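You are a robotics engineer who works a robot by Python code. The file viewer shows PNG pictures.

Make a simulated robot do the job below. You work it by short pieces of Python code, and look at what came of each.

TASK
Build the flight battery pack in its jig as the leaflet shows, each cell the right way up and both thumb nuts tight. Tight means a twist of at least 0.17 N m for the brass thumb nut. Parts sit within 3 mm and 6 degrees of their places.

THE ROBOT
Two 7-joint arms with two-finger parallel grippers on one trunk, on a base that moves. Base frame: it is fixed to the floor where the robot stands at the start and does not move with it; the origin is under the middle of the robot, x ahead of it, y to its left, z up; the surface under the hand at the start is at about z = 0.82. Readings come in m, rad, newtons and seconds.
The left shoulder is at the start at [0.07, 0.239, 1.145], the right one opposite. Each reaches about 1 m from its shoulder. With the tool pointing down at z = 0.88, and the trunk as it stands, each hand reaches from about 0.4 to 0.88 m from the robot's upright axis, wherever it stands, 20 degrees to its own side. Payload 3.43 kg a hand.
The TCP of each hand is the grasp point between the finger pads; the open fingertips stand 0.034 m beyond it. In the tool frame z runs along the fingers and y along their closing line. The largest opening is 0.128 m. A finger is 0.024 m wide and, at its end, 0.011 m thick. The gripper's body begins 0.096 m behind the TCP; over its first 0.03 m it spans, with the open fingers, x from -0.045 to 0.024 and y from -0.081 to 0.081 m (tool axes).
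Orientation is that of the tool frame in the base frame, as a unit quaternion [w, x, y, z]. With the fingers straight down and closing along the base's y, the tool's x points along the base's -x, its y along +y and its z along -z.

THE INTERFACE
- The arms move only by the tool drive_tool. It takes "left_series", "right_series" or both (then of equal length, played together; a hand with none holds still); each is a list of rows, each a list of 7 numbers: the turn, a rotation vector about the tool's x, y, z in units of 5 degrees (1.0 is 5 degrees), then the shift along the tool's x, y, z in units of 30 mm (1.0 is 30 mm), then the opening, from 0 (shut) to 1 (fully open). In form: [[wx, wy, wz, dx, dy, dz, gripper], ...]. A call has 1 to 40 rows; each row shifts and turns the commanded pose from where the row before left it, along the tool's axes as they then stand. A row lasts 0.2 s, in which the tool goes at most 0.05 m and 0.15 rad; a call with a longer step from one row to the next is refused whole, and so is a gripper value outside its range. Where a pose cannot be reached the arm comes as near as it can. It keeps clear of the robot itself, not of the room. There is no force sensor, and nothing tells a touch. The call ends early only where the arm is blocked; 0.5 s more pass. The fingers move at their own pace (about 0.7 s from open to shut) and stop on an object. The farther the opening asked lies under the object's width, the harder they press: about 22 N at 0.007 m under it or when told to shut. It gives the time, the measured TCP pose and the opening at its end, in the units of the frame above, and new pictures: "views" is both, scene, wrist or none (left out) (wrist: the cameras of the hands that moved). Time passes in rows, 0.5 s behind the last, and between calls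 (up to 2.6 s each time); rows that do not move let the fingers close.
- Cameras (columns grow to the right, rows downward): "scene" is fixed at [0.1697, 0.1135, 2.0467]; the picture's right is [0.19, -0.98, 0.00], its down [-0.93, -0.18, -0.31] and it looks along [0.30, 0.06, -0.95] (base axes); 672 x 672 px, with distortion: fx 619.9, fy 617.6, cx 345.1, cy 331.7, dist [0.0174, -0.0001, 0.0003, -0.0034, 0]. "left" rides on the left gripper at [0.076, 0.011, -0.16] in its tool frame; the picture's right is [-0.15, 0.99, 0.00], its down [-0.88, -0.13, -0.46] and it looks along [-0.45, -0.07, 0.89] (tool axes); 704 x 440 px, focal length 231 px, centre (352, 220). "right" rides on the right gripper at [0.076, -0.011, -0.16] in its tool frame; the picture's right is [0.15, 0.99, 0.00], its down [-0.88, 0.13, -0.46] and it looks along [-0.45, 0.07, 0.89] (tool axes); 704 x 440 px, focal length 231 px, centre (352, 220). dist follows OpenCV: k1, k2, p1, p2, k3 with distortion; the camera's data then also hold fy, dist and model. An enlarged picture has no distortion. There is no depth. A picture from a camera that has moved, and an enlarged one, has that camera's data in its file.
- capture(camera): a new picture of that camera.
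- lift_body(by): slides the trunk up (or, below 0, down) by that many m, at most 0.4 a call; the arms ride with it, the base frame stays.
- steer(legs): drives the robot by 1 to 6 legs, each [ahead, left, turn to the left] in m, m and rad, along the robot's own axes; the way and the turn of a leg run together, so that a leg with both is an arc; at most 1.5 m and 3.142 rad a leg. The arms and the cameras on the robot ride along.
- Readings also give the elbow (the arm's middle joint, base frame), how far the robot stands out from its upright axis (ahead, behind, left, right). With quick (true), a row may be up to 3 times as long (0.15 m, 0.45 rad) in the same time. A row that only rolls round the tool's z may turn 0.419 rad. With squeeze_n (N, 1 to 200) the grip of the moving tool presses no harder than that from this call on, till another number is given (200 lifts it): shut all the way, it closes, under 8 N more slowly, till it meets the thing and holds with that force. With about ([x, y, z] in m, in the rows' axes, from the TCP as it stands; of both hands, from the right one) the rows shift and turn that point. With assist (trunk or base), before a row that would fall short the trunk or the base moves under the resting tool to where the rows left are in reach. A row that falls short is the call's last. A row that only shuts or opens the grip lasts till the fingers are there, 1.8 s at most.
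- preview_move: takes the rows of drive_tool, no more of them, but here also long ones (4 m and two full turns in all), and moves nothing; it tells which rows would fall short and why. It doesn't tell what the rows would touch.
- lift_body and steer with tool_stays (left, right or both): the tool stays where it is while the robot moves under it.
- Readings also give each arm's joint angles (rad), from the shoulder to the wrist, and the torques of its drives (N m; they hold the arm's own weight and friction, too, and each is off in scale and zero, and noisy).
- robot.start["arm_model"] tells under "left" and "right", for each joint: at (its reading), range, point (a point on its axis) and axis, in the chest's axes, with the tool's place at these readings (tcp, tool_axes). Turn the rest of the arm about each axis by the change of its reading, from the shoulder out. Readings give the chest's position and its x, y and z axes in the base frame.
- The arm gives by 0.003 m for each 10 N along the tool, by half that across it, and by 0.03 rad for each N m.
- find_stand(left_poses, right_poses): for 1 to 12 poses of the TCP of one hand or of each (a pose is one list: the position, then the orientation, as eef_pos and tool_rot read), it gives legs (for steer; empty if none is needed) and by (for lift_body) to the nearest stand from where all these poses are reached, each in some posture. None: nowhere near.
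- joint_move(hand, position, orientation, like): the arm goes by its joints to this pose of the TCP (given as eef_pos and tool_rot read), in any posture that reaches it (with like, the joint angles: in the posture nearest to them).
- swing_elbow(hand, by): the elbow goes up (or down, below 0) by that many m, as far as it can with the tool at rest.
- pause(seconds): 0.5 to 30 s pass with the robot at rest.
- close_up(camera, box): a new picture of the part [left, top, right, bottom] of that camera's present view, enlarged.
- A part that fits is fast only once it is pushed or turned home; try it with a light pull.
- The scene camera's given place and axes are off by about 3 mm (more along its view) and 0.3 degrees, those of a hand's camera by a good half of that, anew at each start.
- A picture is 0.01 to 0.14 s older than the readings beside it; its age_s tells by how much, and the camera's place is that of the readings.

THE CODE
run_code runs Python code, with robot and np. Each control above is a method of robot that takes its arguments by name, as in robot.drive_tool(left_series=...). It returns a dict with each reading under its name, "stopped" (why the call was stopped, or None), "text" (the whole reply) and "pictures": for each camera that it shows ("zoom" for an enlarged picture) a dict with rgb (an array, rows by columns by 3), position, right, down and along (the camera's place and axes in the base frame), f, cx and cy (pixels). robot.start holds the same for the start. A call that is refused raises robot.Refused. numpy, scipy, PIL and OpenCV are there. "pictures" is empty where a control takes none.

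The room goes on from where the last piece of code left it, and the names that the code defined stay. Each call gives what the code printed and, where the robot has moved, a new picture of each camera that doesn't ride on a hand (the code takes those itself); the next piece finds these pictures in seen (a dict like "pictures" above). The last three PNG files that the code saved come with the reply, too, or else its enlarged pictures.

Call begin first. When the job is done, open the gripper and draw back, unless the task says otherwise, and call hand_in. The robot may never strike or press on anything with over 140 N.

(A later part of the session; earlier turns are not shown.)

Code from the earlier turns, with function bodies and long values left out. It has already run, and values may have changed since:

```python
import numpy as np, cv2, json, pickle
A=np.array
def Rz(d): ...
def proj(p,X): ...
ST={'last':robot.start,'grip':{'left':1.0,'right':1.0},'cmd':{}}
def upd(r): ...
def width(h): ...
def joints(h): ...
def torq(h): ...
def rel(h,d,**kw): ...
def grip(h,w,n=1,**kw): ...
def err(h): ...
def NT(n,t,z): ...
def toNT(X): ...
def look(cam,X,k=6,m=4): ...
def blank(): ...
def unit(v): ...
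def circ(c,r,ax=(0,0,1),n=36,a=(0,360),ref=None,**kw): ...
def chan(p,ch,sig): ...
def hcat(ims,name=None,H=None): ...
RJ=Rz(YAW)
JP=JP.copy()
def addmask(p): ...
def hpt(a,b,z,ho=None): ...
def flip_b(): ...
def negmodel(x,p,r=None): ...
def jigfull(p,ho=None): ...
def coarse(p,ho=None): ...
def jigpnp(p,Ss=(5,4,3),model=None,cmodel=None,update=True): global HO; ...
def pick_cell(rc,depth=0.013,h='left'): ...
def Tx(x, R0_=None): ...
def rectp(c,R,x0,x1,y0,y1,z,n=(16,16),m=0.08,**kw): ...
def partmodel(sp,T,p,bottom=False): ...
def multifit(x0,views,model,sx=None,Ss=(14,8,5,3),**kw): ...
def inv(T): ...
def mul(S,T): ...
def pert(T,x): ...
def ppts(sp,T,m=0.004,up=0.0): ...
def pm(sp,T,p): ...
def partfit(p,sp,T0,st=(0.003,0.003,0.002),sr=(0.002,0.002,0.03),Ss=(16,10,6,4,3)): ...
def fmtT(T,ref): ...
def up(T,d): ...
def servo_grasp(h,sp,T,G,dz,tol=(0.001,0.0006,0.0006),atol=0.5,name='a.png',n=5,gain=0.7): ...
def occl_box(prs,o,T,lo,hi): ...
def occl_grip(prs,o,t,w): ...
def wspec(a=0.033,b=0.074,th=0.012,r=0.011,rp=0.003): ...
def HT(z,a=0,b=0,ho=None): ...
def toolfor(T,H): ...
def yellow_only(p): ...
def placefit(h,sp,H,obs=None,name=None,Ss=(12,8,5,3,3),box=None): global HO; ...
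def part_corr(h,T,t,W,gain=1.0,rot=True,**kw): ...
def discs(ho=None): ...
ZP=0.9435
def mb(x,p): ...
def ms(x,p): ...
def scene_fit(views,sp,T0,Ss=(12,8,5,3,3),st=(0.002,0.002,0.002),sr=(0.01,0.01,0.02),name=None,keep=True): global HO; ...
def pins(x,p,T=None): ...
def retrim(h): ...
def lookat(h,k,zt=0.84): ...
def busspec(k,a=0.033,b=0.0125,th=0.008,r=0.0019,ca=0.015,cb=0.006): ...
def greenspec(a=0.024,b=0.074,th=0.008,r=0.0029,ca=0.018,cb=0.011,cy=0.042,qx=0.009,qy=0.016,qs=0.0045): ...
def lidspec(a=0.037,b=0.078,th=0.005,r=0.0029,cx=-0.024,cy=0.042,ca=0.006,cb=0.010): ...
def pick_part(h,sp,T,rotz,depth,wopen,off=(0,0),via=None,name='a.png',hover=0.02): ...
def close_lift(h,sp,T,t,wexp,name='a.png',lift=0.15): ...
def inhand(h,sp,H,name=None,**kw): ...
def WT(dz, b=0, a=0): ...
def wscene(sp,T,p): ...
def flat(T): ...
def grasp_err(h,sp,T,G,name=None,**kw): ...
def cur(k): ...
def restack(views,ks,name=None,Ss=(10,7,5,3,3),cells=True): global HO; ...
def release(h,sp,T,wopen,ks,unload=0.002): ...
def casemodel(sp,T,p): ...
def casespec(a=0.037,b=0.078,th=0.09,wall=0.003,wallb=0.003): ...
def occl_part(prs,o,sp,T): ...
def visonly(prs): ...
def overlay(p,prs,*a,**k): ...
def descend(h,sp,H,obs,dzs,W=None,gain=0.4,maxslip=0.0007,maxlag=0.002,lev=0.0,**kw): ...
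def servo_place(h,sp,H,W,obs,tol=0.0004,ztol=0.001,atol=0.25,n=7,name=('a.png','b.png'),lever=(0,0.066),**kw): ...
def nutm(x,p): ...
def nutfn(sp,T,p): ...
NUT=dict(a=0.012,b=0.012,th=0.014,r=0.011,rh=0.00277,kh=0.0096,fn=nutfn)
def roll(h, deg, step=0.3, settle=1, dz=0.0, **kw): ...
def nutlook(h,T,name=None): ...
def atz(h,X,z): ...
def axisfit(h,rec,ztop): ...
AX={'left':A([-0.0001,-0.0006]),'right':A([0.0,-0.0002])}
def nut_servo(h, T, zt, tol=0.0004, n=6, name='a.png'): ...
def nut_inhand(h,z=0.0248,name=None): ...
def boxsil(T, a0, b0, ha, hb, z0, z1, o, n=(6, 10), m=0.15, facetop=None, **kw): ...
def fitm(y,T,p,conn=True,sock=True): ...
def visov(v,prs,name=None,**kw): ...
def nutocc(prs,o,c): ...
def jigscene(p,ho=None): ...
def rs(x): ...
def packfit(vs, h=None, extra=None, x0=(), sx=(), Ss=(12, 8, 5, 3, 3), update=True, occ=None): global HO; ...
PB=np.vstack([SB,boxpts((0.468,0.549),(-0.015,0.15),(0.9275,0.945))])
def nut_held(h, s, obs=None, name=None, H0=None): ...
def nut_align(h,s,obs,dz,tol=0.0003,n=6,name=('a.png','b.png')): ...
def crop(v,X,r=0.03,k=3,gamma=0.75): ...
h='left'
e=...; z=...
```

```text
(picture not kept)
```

```python
for dz in [0.001]*7:
    d=-e*0.25; d[2]=-dz; z-=dz; rel(h,RJ@d,step=0.002,settle=2); e,t,T=nut_held(h,1,'right'); print('   lag %.2f'%((e[2]-z)*1000),'tool z %.4f'%t[0][2])
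    if e[2]-z>0.0016: break
hcat([crop(v,hpt(0,0.066,0.94),k=k) for v,k in zip(packfit.views,(2,3.2))],'a.png'); blank()
```

```text
nut bottom - post tip [ 0.27  0.66 -9.82] tilt [ 0.32 -0.05] slip [ 0.11 -0.06 -0.17] fit 0.39/277 0.28/392 dx 1.7 HO [ 0.3  -0.37 -3.71] err [ 2.1 -1.4 -3.3] J7 2.63 tq [20.95  0.94  0.13]
   lag 0.41 tool z 0.9722
nut bottom - post tip [  0.37   0.73 -10.5 ] tilt [ 0.33 -0.02] slip [ 0.21 -0.05 -0.38] fit 0.38/278 0.29/391 dx 1.7 HO [ 0.32 -0.32 -3.92] err [-0.1 -1.5 -2.4] J7 2.63 tq [21.61  0.92  0.08]
   lag 0.74 tool z 0.9713
nut bottom - post tip [  0.28   0.5  -11.43] tilt [ 0.31 -0.04] slip [ 0.19 -0.01 -0.49] fit 0.38/278 0.27/390 dx 2.3 HO [ 0.28 -0.27 -4.45] err [ 1.1 -0.8 -1.7] J7 2.63 tq [21.08  0.67  0.06]
   lag 0.80 tool z 0.9703
nut bottom - post tip [  0.01   0.15 -13.19] tilt [ 0.31 -0.04] slip [ 0.09 -0.05 -0.29] fit 0.40/268 0.25/390 dx 1.7 HO [ 0.26 -0.1  -5.12] err [ 0.4 -1.9 -2.8] J7 2.63 tq [21.66  0.96  0.14]
   lag 0.05 tool z 0.9687
nut bottom - post tip [ -0.01   0.11 -13.26] tilt [ 0.3  -0.05] slip [ 0.07 -0.03 -0.23] fit 0.38/272 0.26/382 dx 1.7 HO [ 0.23 -0.   -5.03] err [ 0.4 -1.8 -1.8] J7 2.63 tq [21.12  1.4   0.17]
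   lag 0.97 tool z 0.9687
nut bottom - post tip [  0.02   0.13 -13.21] tilt [ 0.27 -0.07] slip [ 0.1  -0.03 -0.29] fit 0.36/273 0.25/382 dx 1.6 HO [ 0.24  0.05 -5.09] err [ 0.4 -1.8 -0.9] J7 2.63 tq [19.95  0.64  0.13]
   lag 2.03 tool z 0.9687
at 803 s; pictures: scene, a.png, z.png
```

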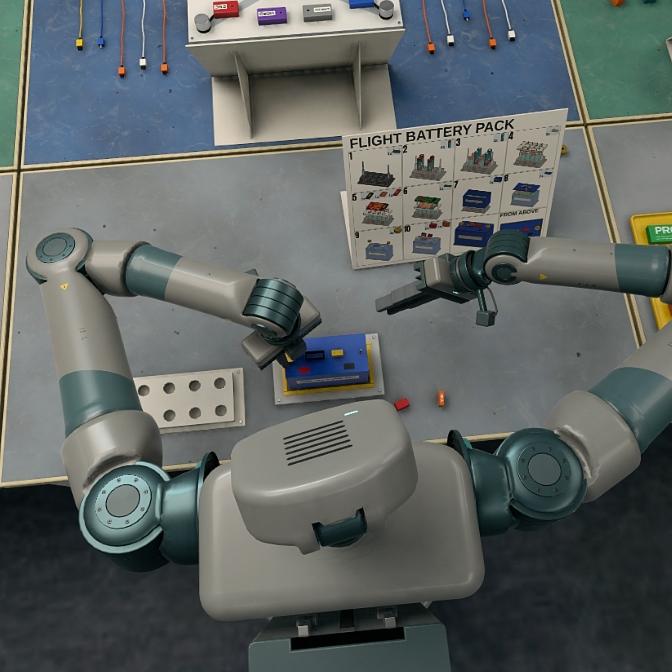

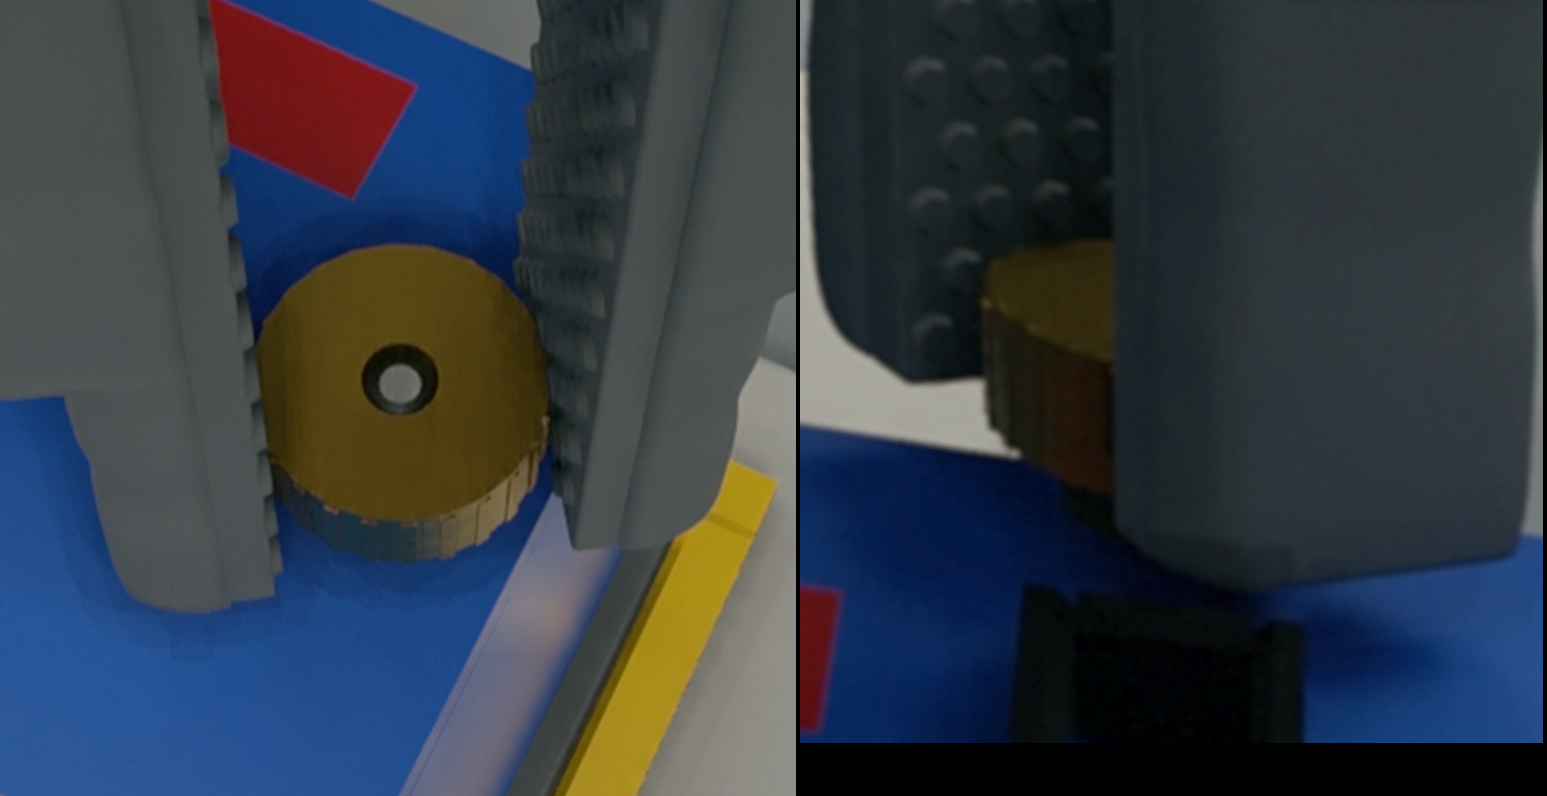

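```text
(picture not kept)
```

```python
h='left'
rel(h,NT(-0.0001,-0.0004,0.0004),settle=1)
def tq7(h,n=6):
    v=[]
    for i in range(n):
        v.append(upd(robot.pause(seconds=0.5))[h+'_joint torques'][6])
    return np.mean(v),np.std(v)
print('rest torque',tq7(h))
for k in range(5):
    roll(h,-62,step=0.2,settle=1,dz=-0.0001); e,t,T=nut_held(h,1,'right'); print('   tool z %.4f'%t[0][2],'yaw err %.2f'%err(h)[1][2],'w',width(h))
    if k==1: im1=[crop(v,hpt(0,0.066,0.94),k=kk) for v,kk in zip(packfit.views,(2,3.2))]
hcat(im1,'b.png'); hcat([crop(v,hpt(0,0.066,0.94),k=k) for v,k in zip(packfit.views,(2,3.2))],'a.png'); blank(); print(tq7(h))
```

```text
rest torque (np.float64(0.09500000000000001), np.float64(0.022912878474779203))
nut bottom - post tip [ -0.05   0.25 -13.55] tilt [-0.09 -0.21] slip [ 0.01 -0.03 -0.05] fit 0.45/426 0.28/385 dx 1.5 HO [ 0.16  0.02 -4.61] err [ 0.2 -1.6 -1.3] J7 1.57 tq [21.    0.76  0.05]
   tool z 0.9686 yaw err 0.25 w 0.0209
nut bottom - post tip [  0.05   0.38 -13.57] tilt [-0.26 -0.05] slip [-0.01 -0.03 -0.08] fit 0.47/338 0.28/444 dx 1.6 HO [ 0.12  0.08 -4.21] err [ 0.1 -1.8 -1.4] J7 0.50 tq [21.81  0.36  0.05]
   tool z 0.9685 yaw err -0.24 w 0.0209
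nut bottom - post tip [  0.08   0.13 -13.61] tilt [-0.29  0.04] slip [ 0.08  0.   -0.39] fit 0.41/467 0.25/385 dx 1.6 HO [ 0.15 -0.05 -4.58] err [-0.1 -1.7 -1.4] J7 -0.57 tq [21.46  0.02  0.1 ]
   tool z 0.9682 yaw err -0.26 w 0.0209
nut bottom - post tip [  0.01   0.08 -13.92] tilt [-0.05  0.17] slip [ 0.1   0.01 -0.2 ] fit 0.31/257 0.23/386 dx 1.6 HO [ 0.18 -0.08 -5.25] err [-0.3 -0.3 -0.9] J7 -1.64 tq [21.68  0.21  0.11]
   tool z 0.9681 yaw err -0.20 w 0.0209
nut bottom - post tip [ -0.08   0.08 -13.84] tilt [ 0.21 -0.16] slip [ 0.06 -0.04 -0.22] fit 0.28/197 0.31/438 dx 1.6 HO [ 0.16 -0.04 -5.02] err [-0.1 -0.5 -0.9] J7 -2.71 tq [22.    0.05  0.07]
   tool z 0.9681 yaw err 0.12 w 0.0209
(np.float64(0.16833333333333333), np.float64(0.07335227028221795))
at 819 s; pictures: scene, b.png, a.png, z.png
```

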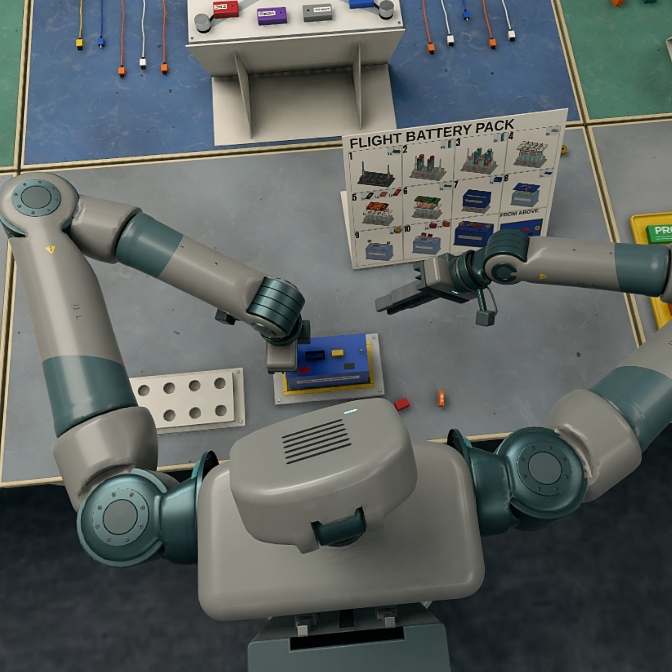

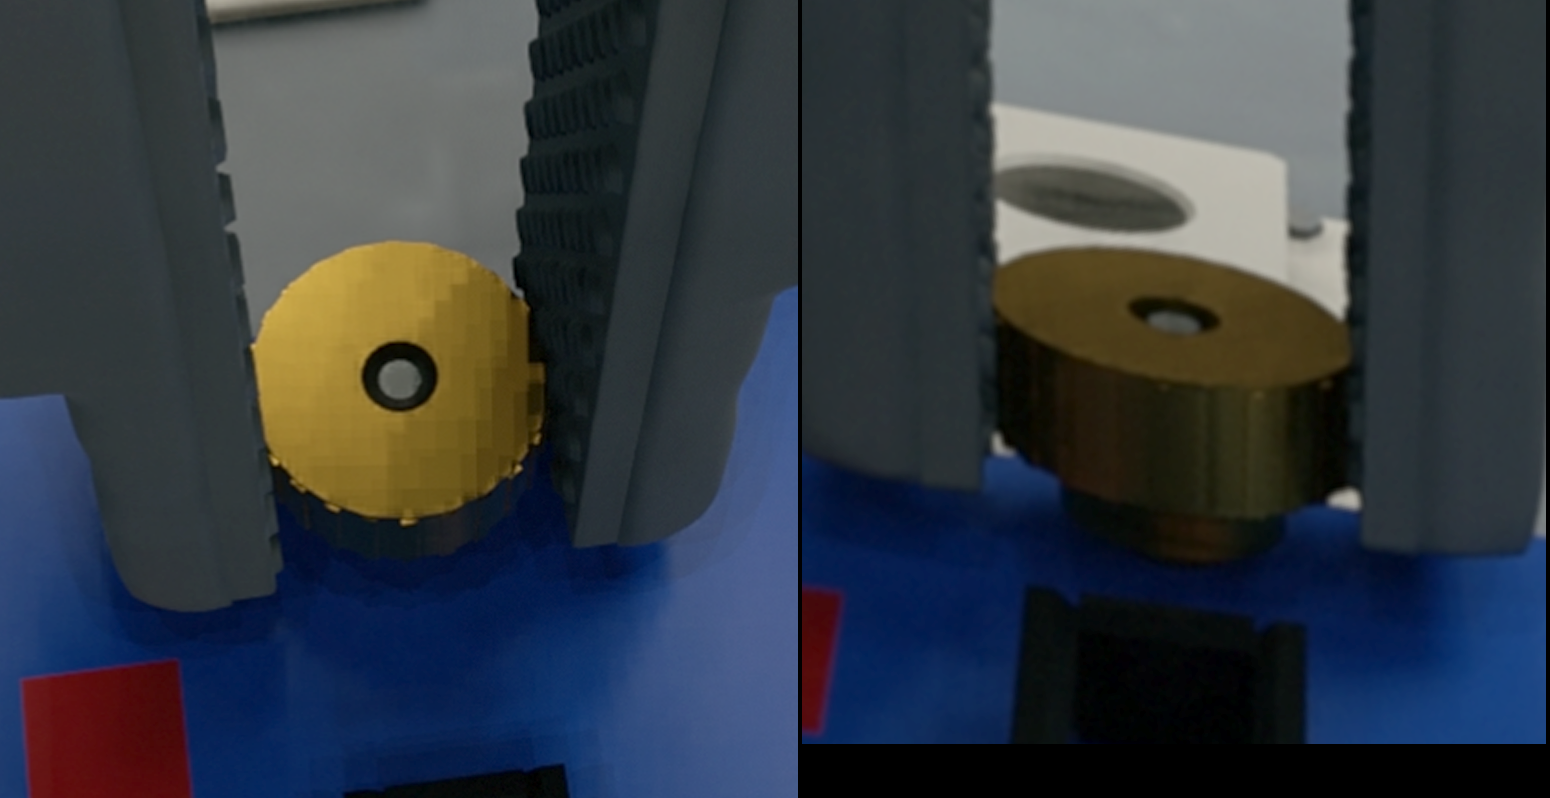

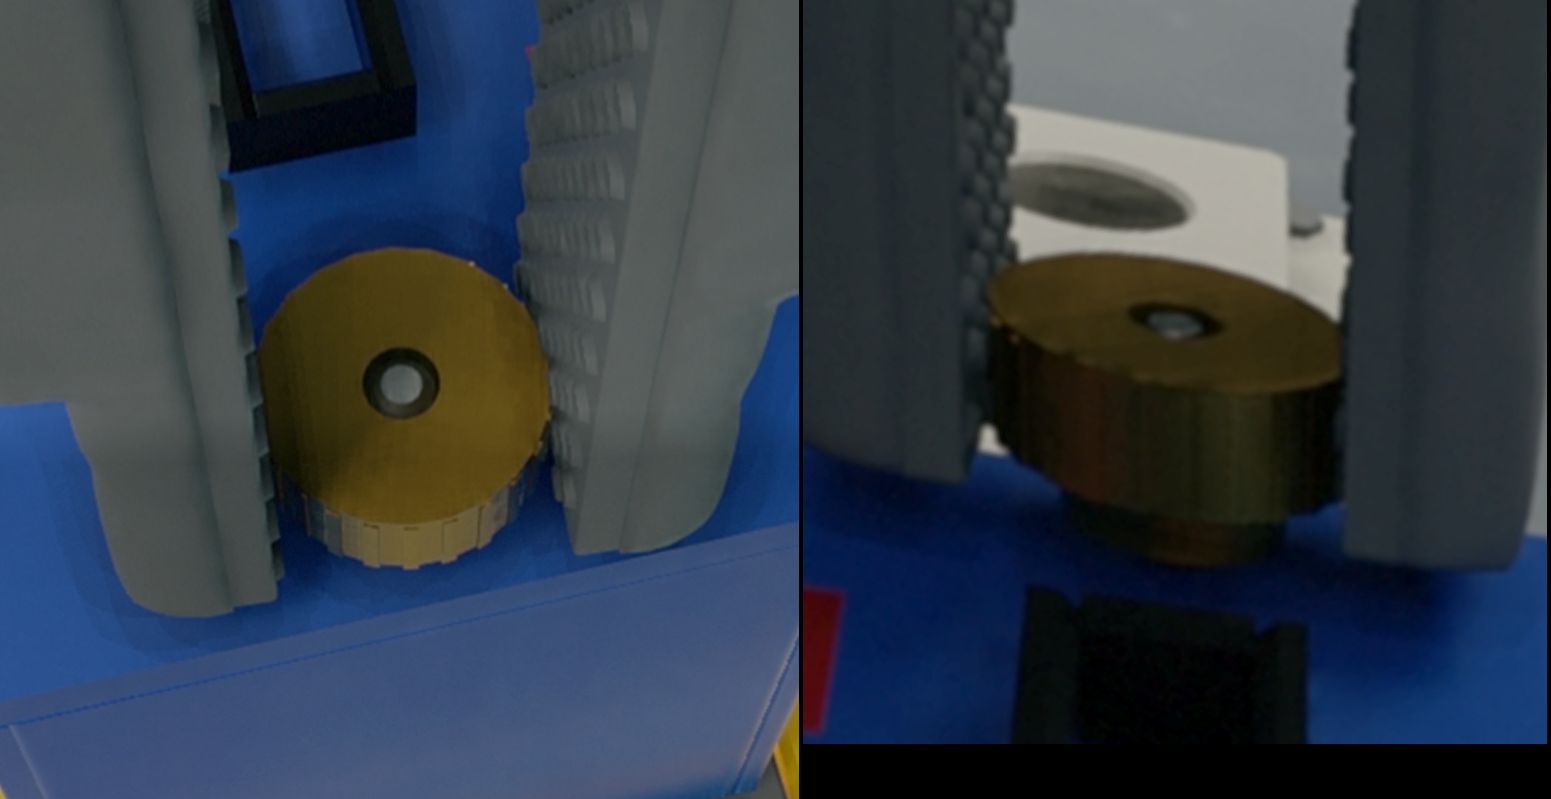

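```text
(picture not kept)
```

```python
ZNUT={1:0.9436}   # top of each fitted nut
def nutT(s,z=None,ho=None): return hpt(0,s*0.066,ZNUT[s] if z is None else z,ho),RJ
def nut_free(h,s,obs=None,name=None):
    pts=np.vstack([PB,ppts(NUT,nutT(s))]); vs=[addmask(look(c,pts)) for c in [h]+([obs] if obs else [])]
    def extra(y,p,t,js,ho):
        T=nutT(s,y[0],ho); nutocc(js,p['position'],T[0]); out=nutfn(NUT,T,p)
        if y[0]<0.9428: out[0]['vis']=np.zeros(len(out[0]['X']),bool)
        out.append(circ(hpt(0,s*0.066,ZP,ho),JP[15],n=12,ch='g',pol=-1,S=4))
        return out
    y,t=packfit(vs,h,extra,[ZNUT[s]],[0.001])
    if max(packfit.med)<0.6: ZNUT[s]=y[0]
    c=t[0]+t[1]@A([*AX[h],0.0]); ax=t[1][:,2]; c=c+ax*(y[0]-0.005-c[2])/ax[2]; e=toNT(c-hpt(0,s*0.066,0)); e[2]=t[0][2]-0.034
    print('nut top %.2f'%(y[0]*1000),'axis-post',np.round(e[:2]*1000,2),'tips z %.1f'%(e[2]*1000),'tilt',np.round(np.degrees(toNT(-ax)[:2]),2),packfit.txt,'err',np.round(toNT(err(h)[0]),1),'J7 %.2f'%joints(h)[6],'tq7',torq(h)[6],'w',width(h))
    if name:
        for v,nm in zip(packfit.views,name): visov(v,packfit.model(v),nm,m=40)
    return e,t
def over_nut(h,s,obs,ztip,tol=0.0004,ztol=0.0006,n=6):
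    for i in range(n):
        e,t=nut_free(h,s,obs); assert max(packfit.med)<0.7
        d=A([0,0,ztip])-e
        if np.linalg.norm(d[:2])<tol and abs(d[2])<ztol: return e,t
        if i<n-1: rel(h,RJ@d*(0.92 if np.abs(d).max()>0.002 else 0.55),step=0.005,settle=2)
    print('not converged'); return e,t
def pics(s,name='a.png',ks=(2,3.2)): hcat([crop(v,hpt(0,s*0.066,0.94),k=k) for v,k in zip(packfit.views,ks)],name)
h='left'
rel(h,[0,0,0.0012]); grip(h,0.027,n=2); e,t=nut_free(h,1,'right'); 
rel(h,[0,0,0.013],step=0.005); roll(h,310,step=0.4,settle=2)
e,t=over_nut(h,1,'right',0.946,tol=0.0008,ztol=0.002); pics(1,'b.png')
e,t=over_nut(h,1,'right',0.9352); pics(1); blank()
```

```text
nut top 943.42 axis-post [-0.87 -0.59] tips z 934.4 tilt [0.33 0.24] fit 0.31/248 0.33/441 dx 1.4 HO [ 0.14 -0.01 -4.63] err [ 0.2 -3.4 -2.1] J7 -2.70 tq7 0.17 w 0.0268
nut top 943.34 axis-post [-0.36 -0.96] tips z 946.9 tilt [0.45 0.21] fit 0.37/298 0.28/395 dx 1.4 HO [ 0.12 -0.03 -4.39] err [-0.8 -1.5 -1.9] J7 2.65 tq7 0.19 w 0.0268
nut top 943.31 axis-post [-0.08 -0.03] tips z 946.2 tilt [0.42 0.27] fit 0.39/294 0.29/399 dx 1.4 HO [ 0.09 -0.05 -4.13] err [ 0.2 -1.6 -1.1] J7 2.65 tq7 0.09 w 0.0268
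nut top 943.31 axis-post [-0.08 -0.03] tips z 946.3 tilt [0.42 0.27] fit 0.38/294 0.28/399 dx 1.4 HO [ 0.09 -0.06 -4.06] err [ 0.2 -1.6 -1.1] J7 2.65 tq7 0.09 w 0.0268
nut top 943.69 axis-post [-0.74  0.42] tips z 937.4 tilt [0.38 0.24] fit 0.42/284 0.24/395 dx 1.4 HO [ 0.13 -0.08 -4.47] err [-1.  -2.3 -1.1] J7 2.65 tq7 0.14 w 0.0268
nut top 943.70 axis-post [ 0.19 -0.05] tips z 935.3 tilt [0.41 0.2 ] fit 0.37/276 0.28/387 dx 1.5 HO [ 0.12 -0.11 -4.74] err [ 0.3 -0.5 -1.5] J7 2.64 tq7 0.16 w 0.0268
at 828 s; pictures: scene, b.png, a.png, z.png
```

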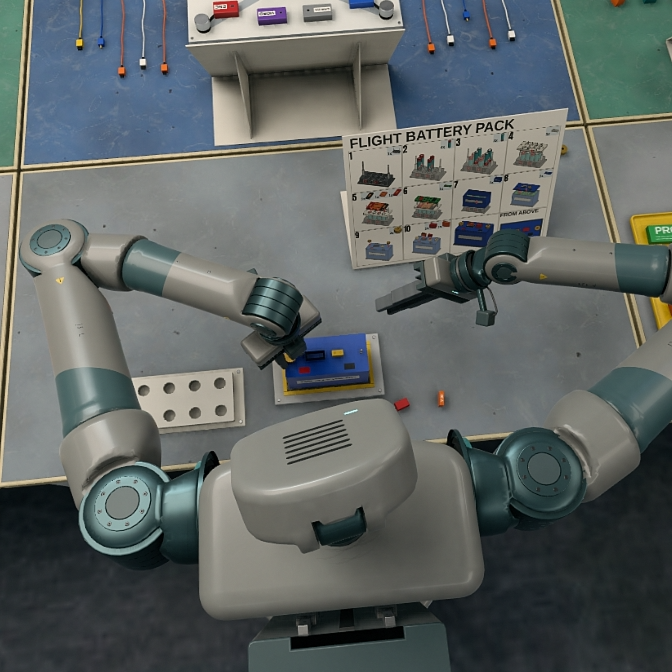

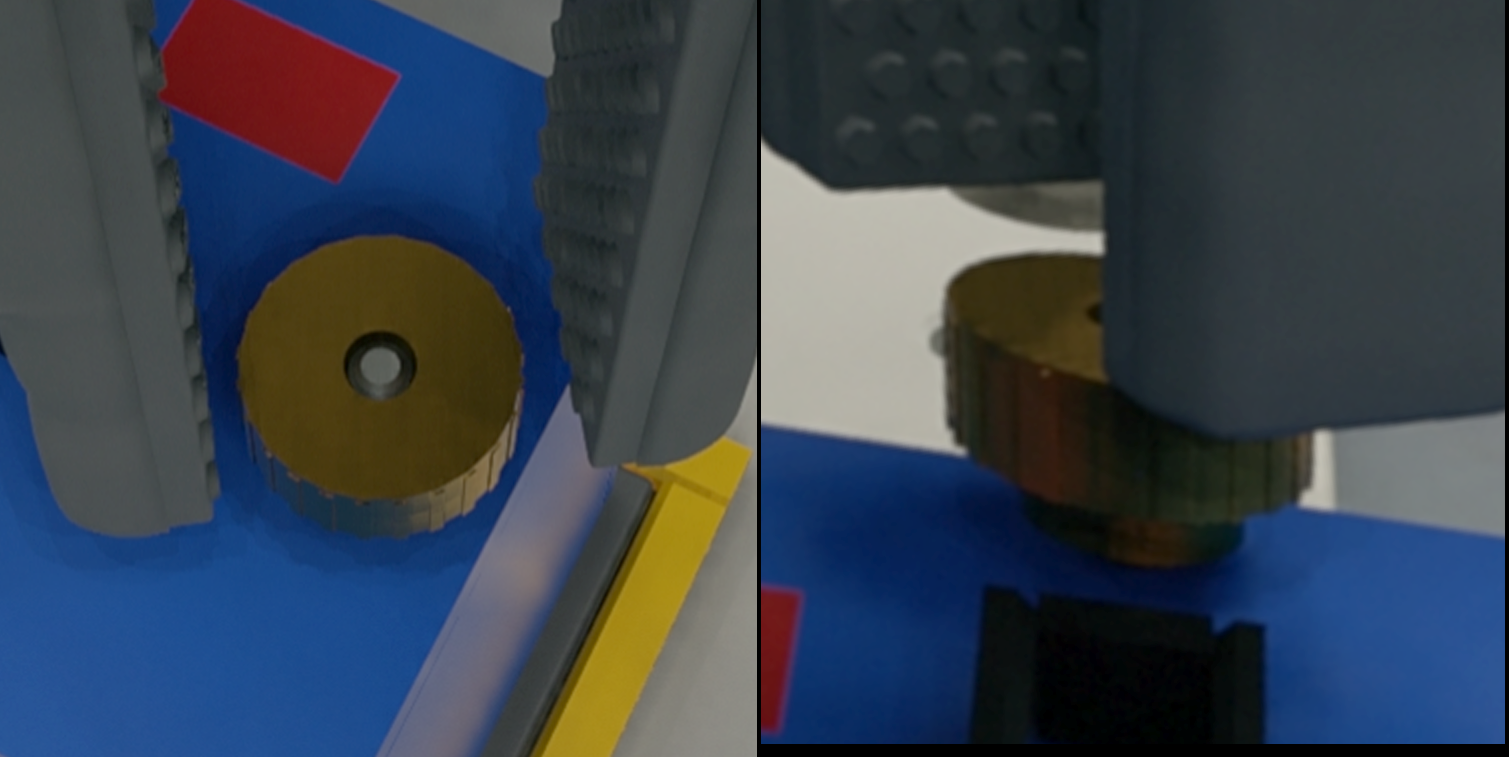

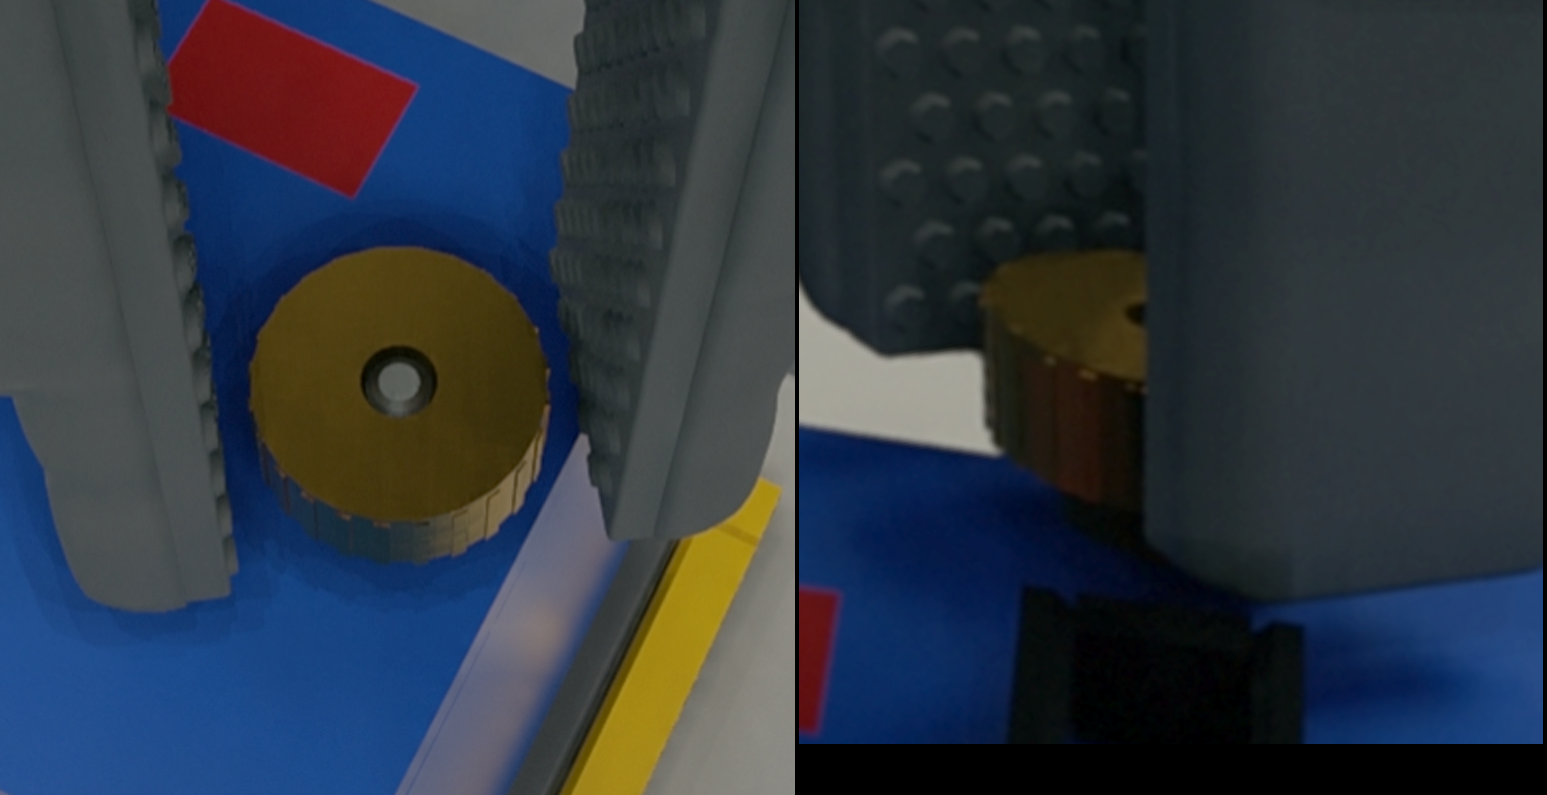

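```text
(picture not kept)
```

```python
def ribs(v,s,t,N=24):
    # phase of the ribs against the tool (deg, anticlockwise from above) from the rim's outline
    c=nutT(s)[0]; o=v['position']; x=t[1][:,0]; ph=[]; im=chan(v,'rgb',0.6); out=[]
    for a0,dz,span in ((0,-0.0096,50),(180,0,60)):
        ang=np.arange(-span,span+.1,0.5)+a0; D=A([Rz(a)@x for a in ang]); D[:,2]=0; D=unit(D)
        rr=np.arange(0.0100,0.0124,0.00005); P=(c+A([0,0,dz]))[None,None]+rr[None,:,None]*D[:,None,:]
        u=(proj(v,P.reshape(-1,3))-0.5).reshape(len(ang),len(rr),2).astype(np.float32); pr=cv2.remap(im,u[...,0],u[...,1],cv2.INTER_LINEAR)
        g=np.sqrt((np.diff(pr,axis=1)**2).sum(2))**3; r=(g*rr[:-1]).sum(1)/g.sum(1); r=r-np.polyval(np.polyfit(ang-a0,r,4),ang-a0)
        out.append((r*np.exp(1j*np.radians(ang)*N)).mean()*2000)
    return [(round(float(np.degrees(np.angle(z))/N),1),round(float(abs(z)),3)) for z in out]
def stroke(h,s,obs,deg,n,step=0.2,nt=3,lim=0.13):
    for k in range(n):
        roll(h,-deg,step=step,settle=1,dz=-0.0008*deg/360); m,sd=tq7(h,nt); e,t=nut_free(h,s,obs)
        print('    tq7 %.3f'%m,'yaw err %.2f'%err(h)[1][2],'ribs',ribs(packfit.views[0],s,t))
        if m<T70[h]-lim: print('TORQUE'); return True
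    return False
T70={'left':0.11}
h='left'; grip(h,0,n=2); e,t=nut_free(h,1,'right'); print([ (N,ribs(packfit.views[0],1,t,N)) for N in (18,20,22,24,26,28)])
stroke(h,1,'right',51.6,6); pics(1); blank()
```

```text
nut top 943.64 axis-post [0.04 0.01] tips z 935.0 tilt [0.43 0.17] fit 0.36/283 0.26/384 dx 1.6 HO [ 0.17 -0.16 -4.89] err [ 0.2 -0.5 -1.7] J7 2.64 tq7 0.2 w 0.0207
[(18, [(-8.9, 0.029), (-0.7, 0.014)]), (20, [(-0.2, 0.019), (3.8, 0.025)]), (22, [(0.4, 0.109), (-3.6, 0.019)]), (24, [(0.6, 0.135), (-0.8, 0.047)]), (26, [(0.8, 0.064), (2.0, 0.047)]), (28, [(5.9, 0.015), (-6.4, 0.03)])]
nut top 943.54 axis-post [-0.03  0.08] tips z 934.9 tilt [ 0.26 -0.02] fit 0.43/436 0.29/381 dx 1.5 HO [ 0.21 -0.27 -5.26] err [ 0.1 -0.6 -1.8] J7 1.75 tq7 0.05 w 0.0207
    tq7 0.043 yaw err 0.07 ribs [(0.7, 0.113), (1.0, 0.086)]
nut top 943.60 axis-post [-0.    0.07] tips z 934.8 tilt [ 0.18 -0.23] fit 0.38/423 0.27/433 dx 1.6 HO [ 0.2  -0.17 -5.13] err [ 0.2 -0.8 -1.8] J7 0.86 tq7 0.07 w 0.0207
    tq7 0.103 yaw err 0.11 ribs [(0.2, 0.075), (3.9, 0.037)]
nut top 943.41 axis-post [-0.06  0.13] tips z 934.6 tilt [0.04 0.07] fit 0.38/490 0.29/421 dx 1.7 HO [ 0.15 -0.24 -5.24] err [-1.5 -1.2 -2.1] J7 -0.03 tq7 0.05 w 0.0205
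    tq7 0.043 yaw err -0.08 ribs [(0.7, 0.073), (0.3, 0.017)]
nut top 943.22 axis-post [-0.02  0.11] tips z 934.5 tilt [0.29 0.06] fit 0.34/457 0.25/379 dx 1.6 HO [ 0.25 -0.22 -5.74] err [-1.3 -1.2 -2.1] J7 -0.92 tq7 0.26 w 0.0205
    tq7 0.170 yaw err -0.07 ribs [(0.1, 0.109), (0.3, 0.052)]
nut top 942.94 axis-post [0.02 0.13] tips z 934.5 tilt [-0.02 -0.07] fit 0.35/281 0.31/390 dx 1.7 HO [ 0.07 -0.31 -5.08] err [-1.5 -1.3 -2.1] J7 -1.80 tq7 0.13 w 0.0205
    tq7 0.133 yaw err 0.00 ribs [(0.7, 0.128), (0.4, 0.051)]
nut top 942.71 axis-post [-0.05  0.11] tips z 934.4 tilt [ 0.09 -0.06] fit 0.24/200 0.27/427 dx 1.6 HO [ 0.2  -0.26 -5.24] err [-1.4 -1.3 -2.1] J7 -2.69 tq7 0.14 w 0.0205
    tq7 0.083 yaw err -0.12 ribs [(0.8, 0.11), (0.9, 0.051)]
at 847 s; pictures: scene, a.png, z.png
```

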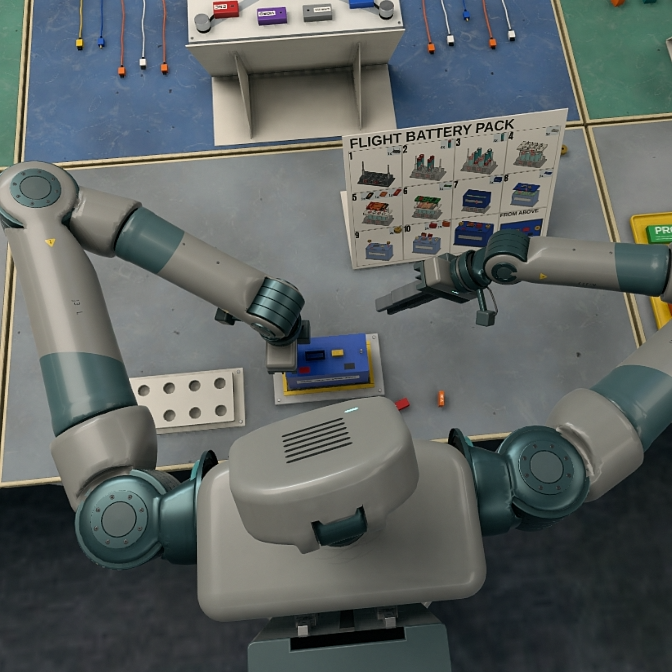

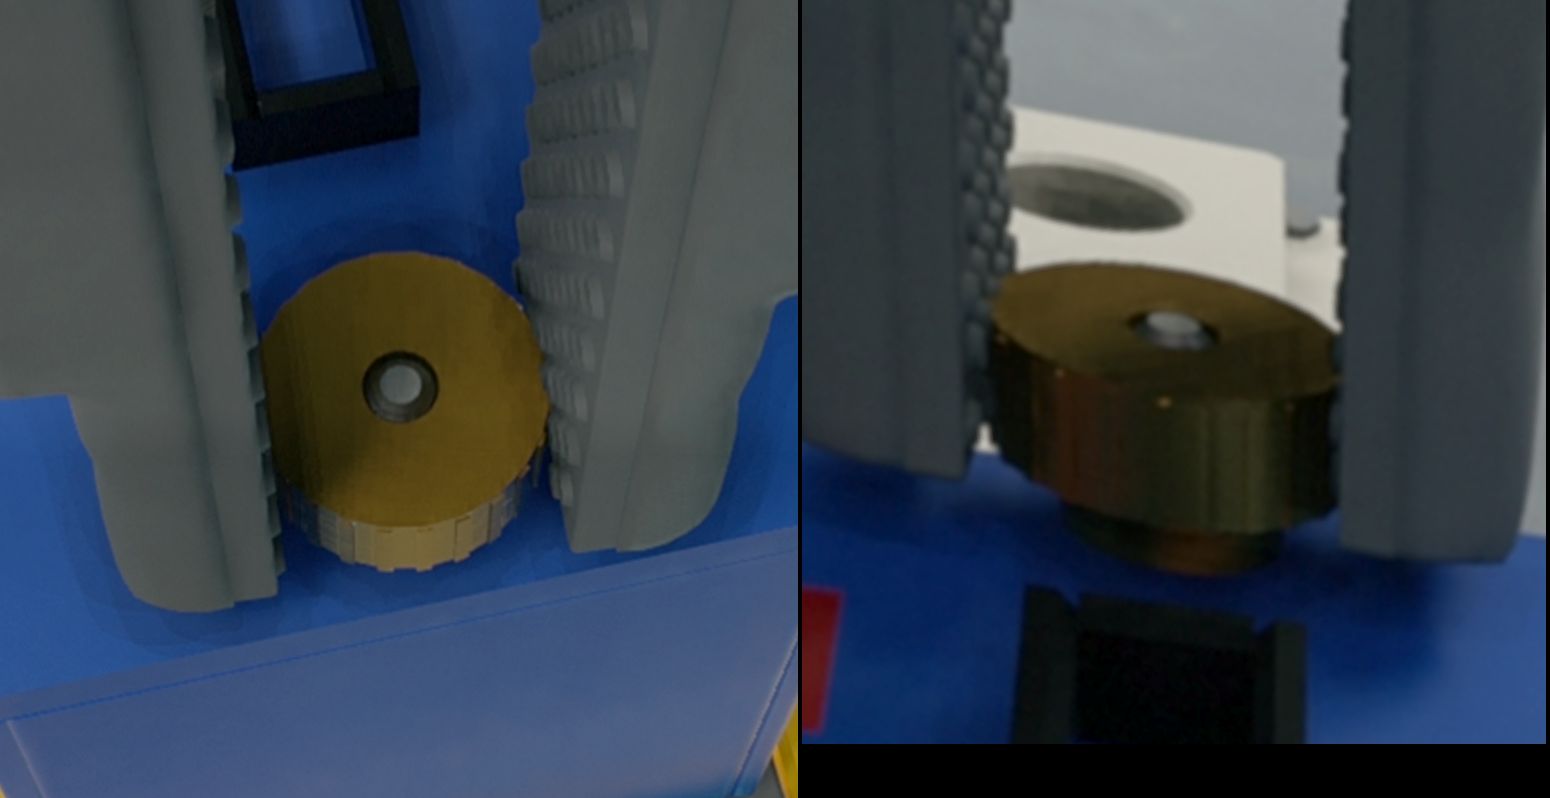

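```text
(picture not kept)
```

```python
def regrip(h,s,obs,back,wo=0.027,depth=0.0085):
    grip(h,wo,n=2); e,t=nut_free(h,s,obs)
    rel(h,[0,0,0.012],step=0.005); roll(h,back,step=0.4,settle=2)
    e,t=over_nut(h,s,obs,ZNUT[s]+0.003,tol=0.0008,ztol=0.002)
    e,t=over_nut(h,s,obs,ZNUT[s]-depth,tol=0.0005,ztol=0.0008)
    grip(h,0,n=2); e,t=nut_free(h,s,obs); print('  ribs',ribs(packfit.views[0],s,t)); assert 0.019<width(h)<0.023
h='left'; regrip(h,1,'right',309.6)
stroke(h,1,'right',38.7,8); pics(1); blank()
```

```text
nut top 942.71 axis-post [0.26 0.28] tips z 934.7 tilt [ 0.15 -0.1 ] fit 0.28/222 0.30/437 dx 1.5 HO [ 0.21 -0.22 -5.38] err [-1.1 -1.1 -1.7] J7 -2.69 tq7 0.1 w 0.0264
nut top 942.70 axis-post [ 1.29 -0.32] tips z 945.8 tilt [0.43 0.15] fit 0.34/282 0.25/399 dx 1.5 HO [ 0.2  -0.26 -4.87] err [ 0.9 -2.2 -2.5] J7 2.65 tq7 0.08 w 0.0264
nut top 942.74 axis-post [-0.5   0.19] tips z 946.1 tilt [0.38 0.12] fit 0.38/289 0.29/396 dx 1.6 HO [ 0.22 -0.3  -5.39] err [-0.6 -2.2 -1.4] J7 2.65 tq7 0.17 w 0.0264
nut top 942.78 axis-post [-0.51  0.18] tips z 946.1 tilt [0.38 0.12] fit 0.36/308 0.32/397 dx 1.6 HO [ 0.23 -0.34 -5.52] err [-0.6 -2.2 -1.4] J7 2.65 tq7 0.17 w 0.0264
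nut top 943.06 axis-post [-0.18  0.06] tips z 935.7 tilt [0.39 0.08] fit 0.35/285 0.25/390 dx 1.7 HO [ 0.27 -0.38 -5.73] err [-0.4 -0.7 -2.1] J7 2.65 tq7 0.1 w 0.0264
nut top 943.08 axis-post [-0.07 -0.67] tips z 935.1 tilt [0.4  0.11] fit 0.41/270 0.23/389 dx 1.6 HO [ 0.24 -0.37 -5.31] err [ 0.4 -1.9 -1.2] J7 2.65 tq7 0.17 w 0.0264
nut top 943.03 axis-post [ 0.11 -0.46] tips z 934.4 tilt [0.43 0.1 ] fit 0.39/272 0.24/384 dx 1.6 HO [ 0.23 -0.38 -5.2 ] err [ 0.4 -2.2 -1.7] J7 2.64 tq7 0.05 w 0.0264
nut top 942.90 axis-post [0.   0.02] tips z 934.7 tilt [0.1  0.07] fit 0.41/292 0.29/381 dx 1.7 HO [ 0.22 -0.38 -5.21] err [ 0.2 -1.7 -1.4] J7 2.65 tq7 0.05 w 0.0208
  ribs [(6.4, 0.119), (6.9, 0.035)]
nut top 942.81 axis-post [0.01 0.1 ] tips z 934.7 tilt [0.24 0.02] fit 0.48/426 0.26/377 dx 1.6 HO [ 0.24 -0.34 -5.22] err [ 0.4 -1.6 -1.4] J7 1.98 tq7 0.09 w 0.0208
    tq7 0.127 yaw err 0.15 ribs [(5.6, 0.09), (-7.1, 0.089)]
nut top 943.01 axis-post [-0.05  0.12] tips z 934.6 tilt [ 0.3  -0.11] fit 0.45/443 0.25/384 dx 1.7 HO [ 0.14 -0.27 -4.68] err [-0.9 -0.9 -0.2] J7 1.31 tq7 0.03 w 0.0208
    tq7 0.023 yaw err -0.13 ribs [(5.0, 0.108), (6.2, 0.058)]
nut top 942.85 axis-post [-0.02  0.12] tips z 934.4 tilt [ 0.08 -0.03] fit 0.42/372 0.29/447 dx 1.8 HO [ 0.17 -0.18 -5.61] err [-1.  -0.9 -0.2] J7 0.65 tq7 0.18 w 0.0208
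    tq7 0.137 yaw err 0.18 ribs [(5.1, 0.056), (5.6, 0.093)]
nut top 942.75 axis-post [0.05 0.16] tips z 934.2 tilt [ 0.05 -0.01] fit 0.46/481 0.28/425 dx 1.7 HO [ 0.1  -0.02 -5.57] err [-1.  -0.9 -0.1] J7 -0.02 tq7 0.14 w 0.0208
    tq7 0.143 yaw err -0.08 ribs [(5.9, 0.016), (5.9, 0.061)]
nut top 942.64 axis-post [0.05 0.12] tips z 934.1 tilt [ 0.09 -0.  ] fit 0.41/464 0.27/380 dx 1.6 HO [ 0.17  0.07 -5.27] err [-1.  -0.9 -0.1] J7 -0.68 tq7 0.11 w 0.0208
    tq7 0.080 yaw err -0.23 ribs [(6.2, 0.076), (3.2, 0.028)]
nut top 942.18 axis-post [0.02 0.09] tips z 934.0 tilt [-0.02 -0.01] fit 0.32/368 0.27/380 dx 1.6 HO [ 0.16  0.05 -5.08] err [-1.1 -0.9 -0.1] J7 -1.34 tq7 0.08 w 0.0208
    tq7 0.117 yaw err -0.14 ribs [(5.4, 0.104), (7.1, 0.027)]
nut top 942.20 axis-post [0.03 0.06] tips z 934.3 tilt [ 0.22 -0.2 ] fit 0.28/174 0.27/397 dx 1.6 HO [ 0.17  0.07 -5.63] err [-1.  -0.9 -0.1] J7 -2.00 tq7 0.05 w 0.0208
    tq7 0.137 yaw err 0.10 ribs [(5.6, 0.144), (6.5, 0.048)]
nut top 942.05 axis-post [0.02 0.07] tips z 934.1 tilt [ 0.27 -0.04] fit 0.26/197 0.26/431 dx 1.6 HO [ 0.19  0.12 -5.8 ] err [-1.  -0.8 -0.1] J7 -2.67 tq7 0.18 w 0.0208
    tq7 0.210 yaw err 0.13 ribs [(6.4, 0.123), (6.5, 0.046)]
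at 880 s; pictures: scene, a.png, z.png
```

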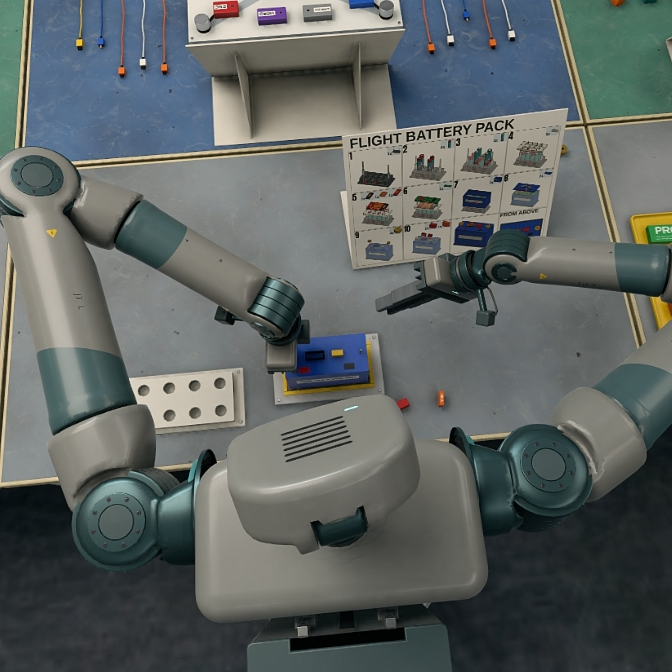

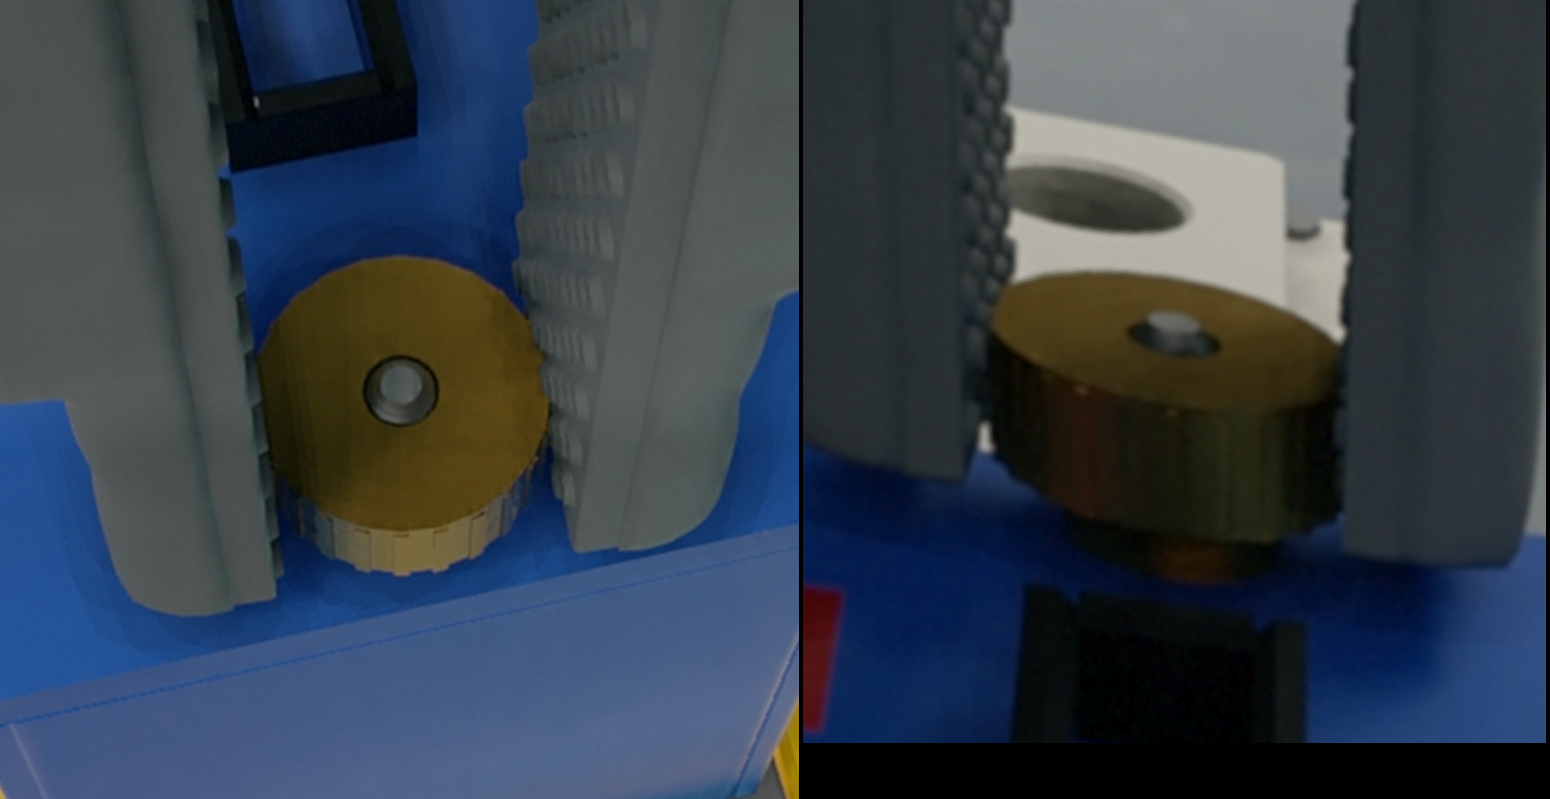

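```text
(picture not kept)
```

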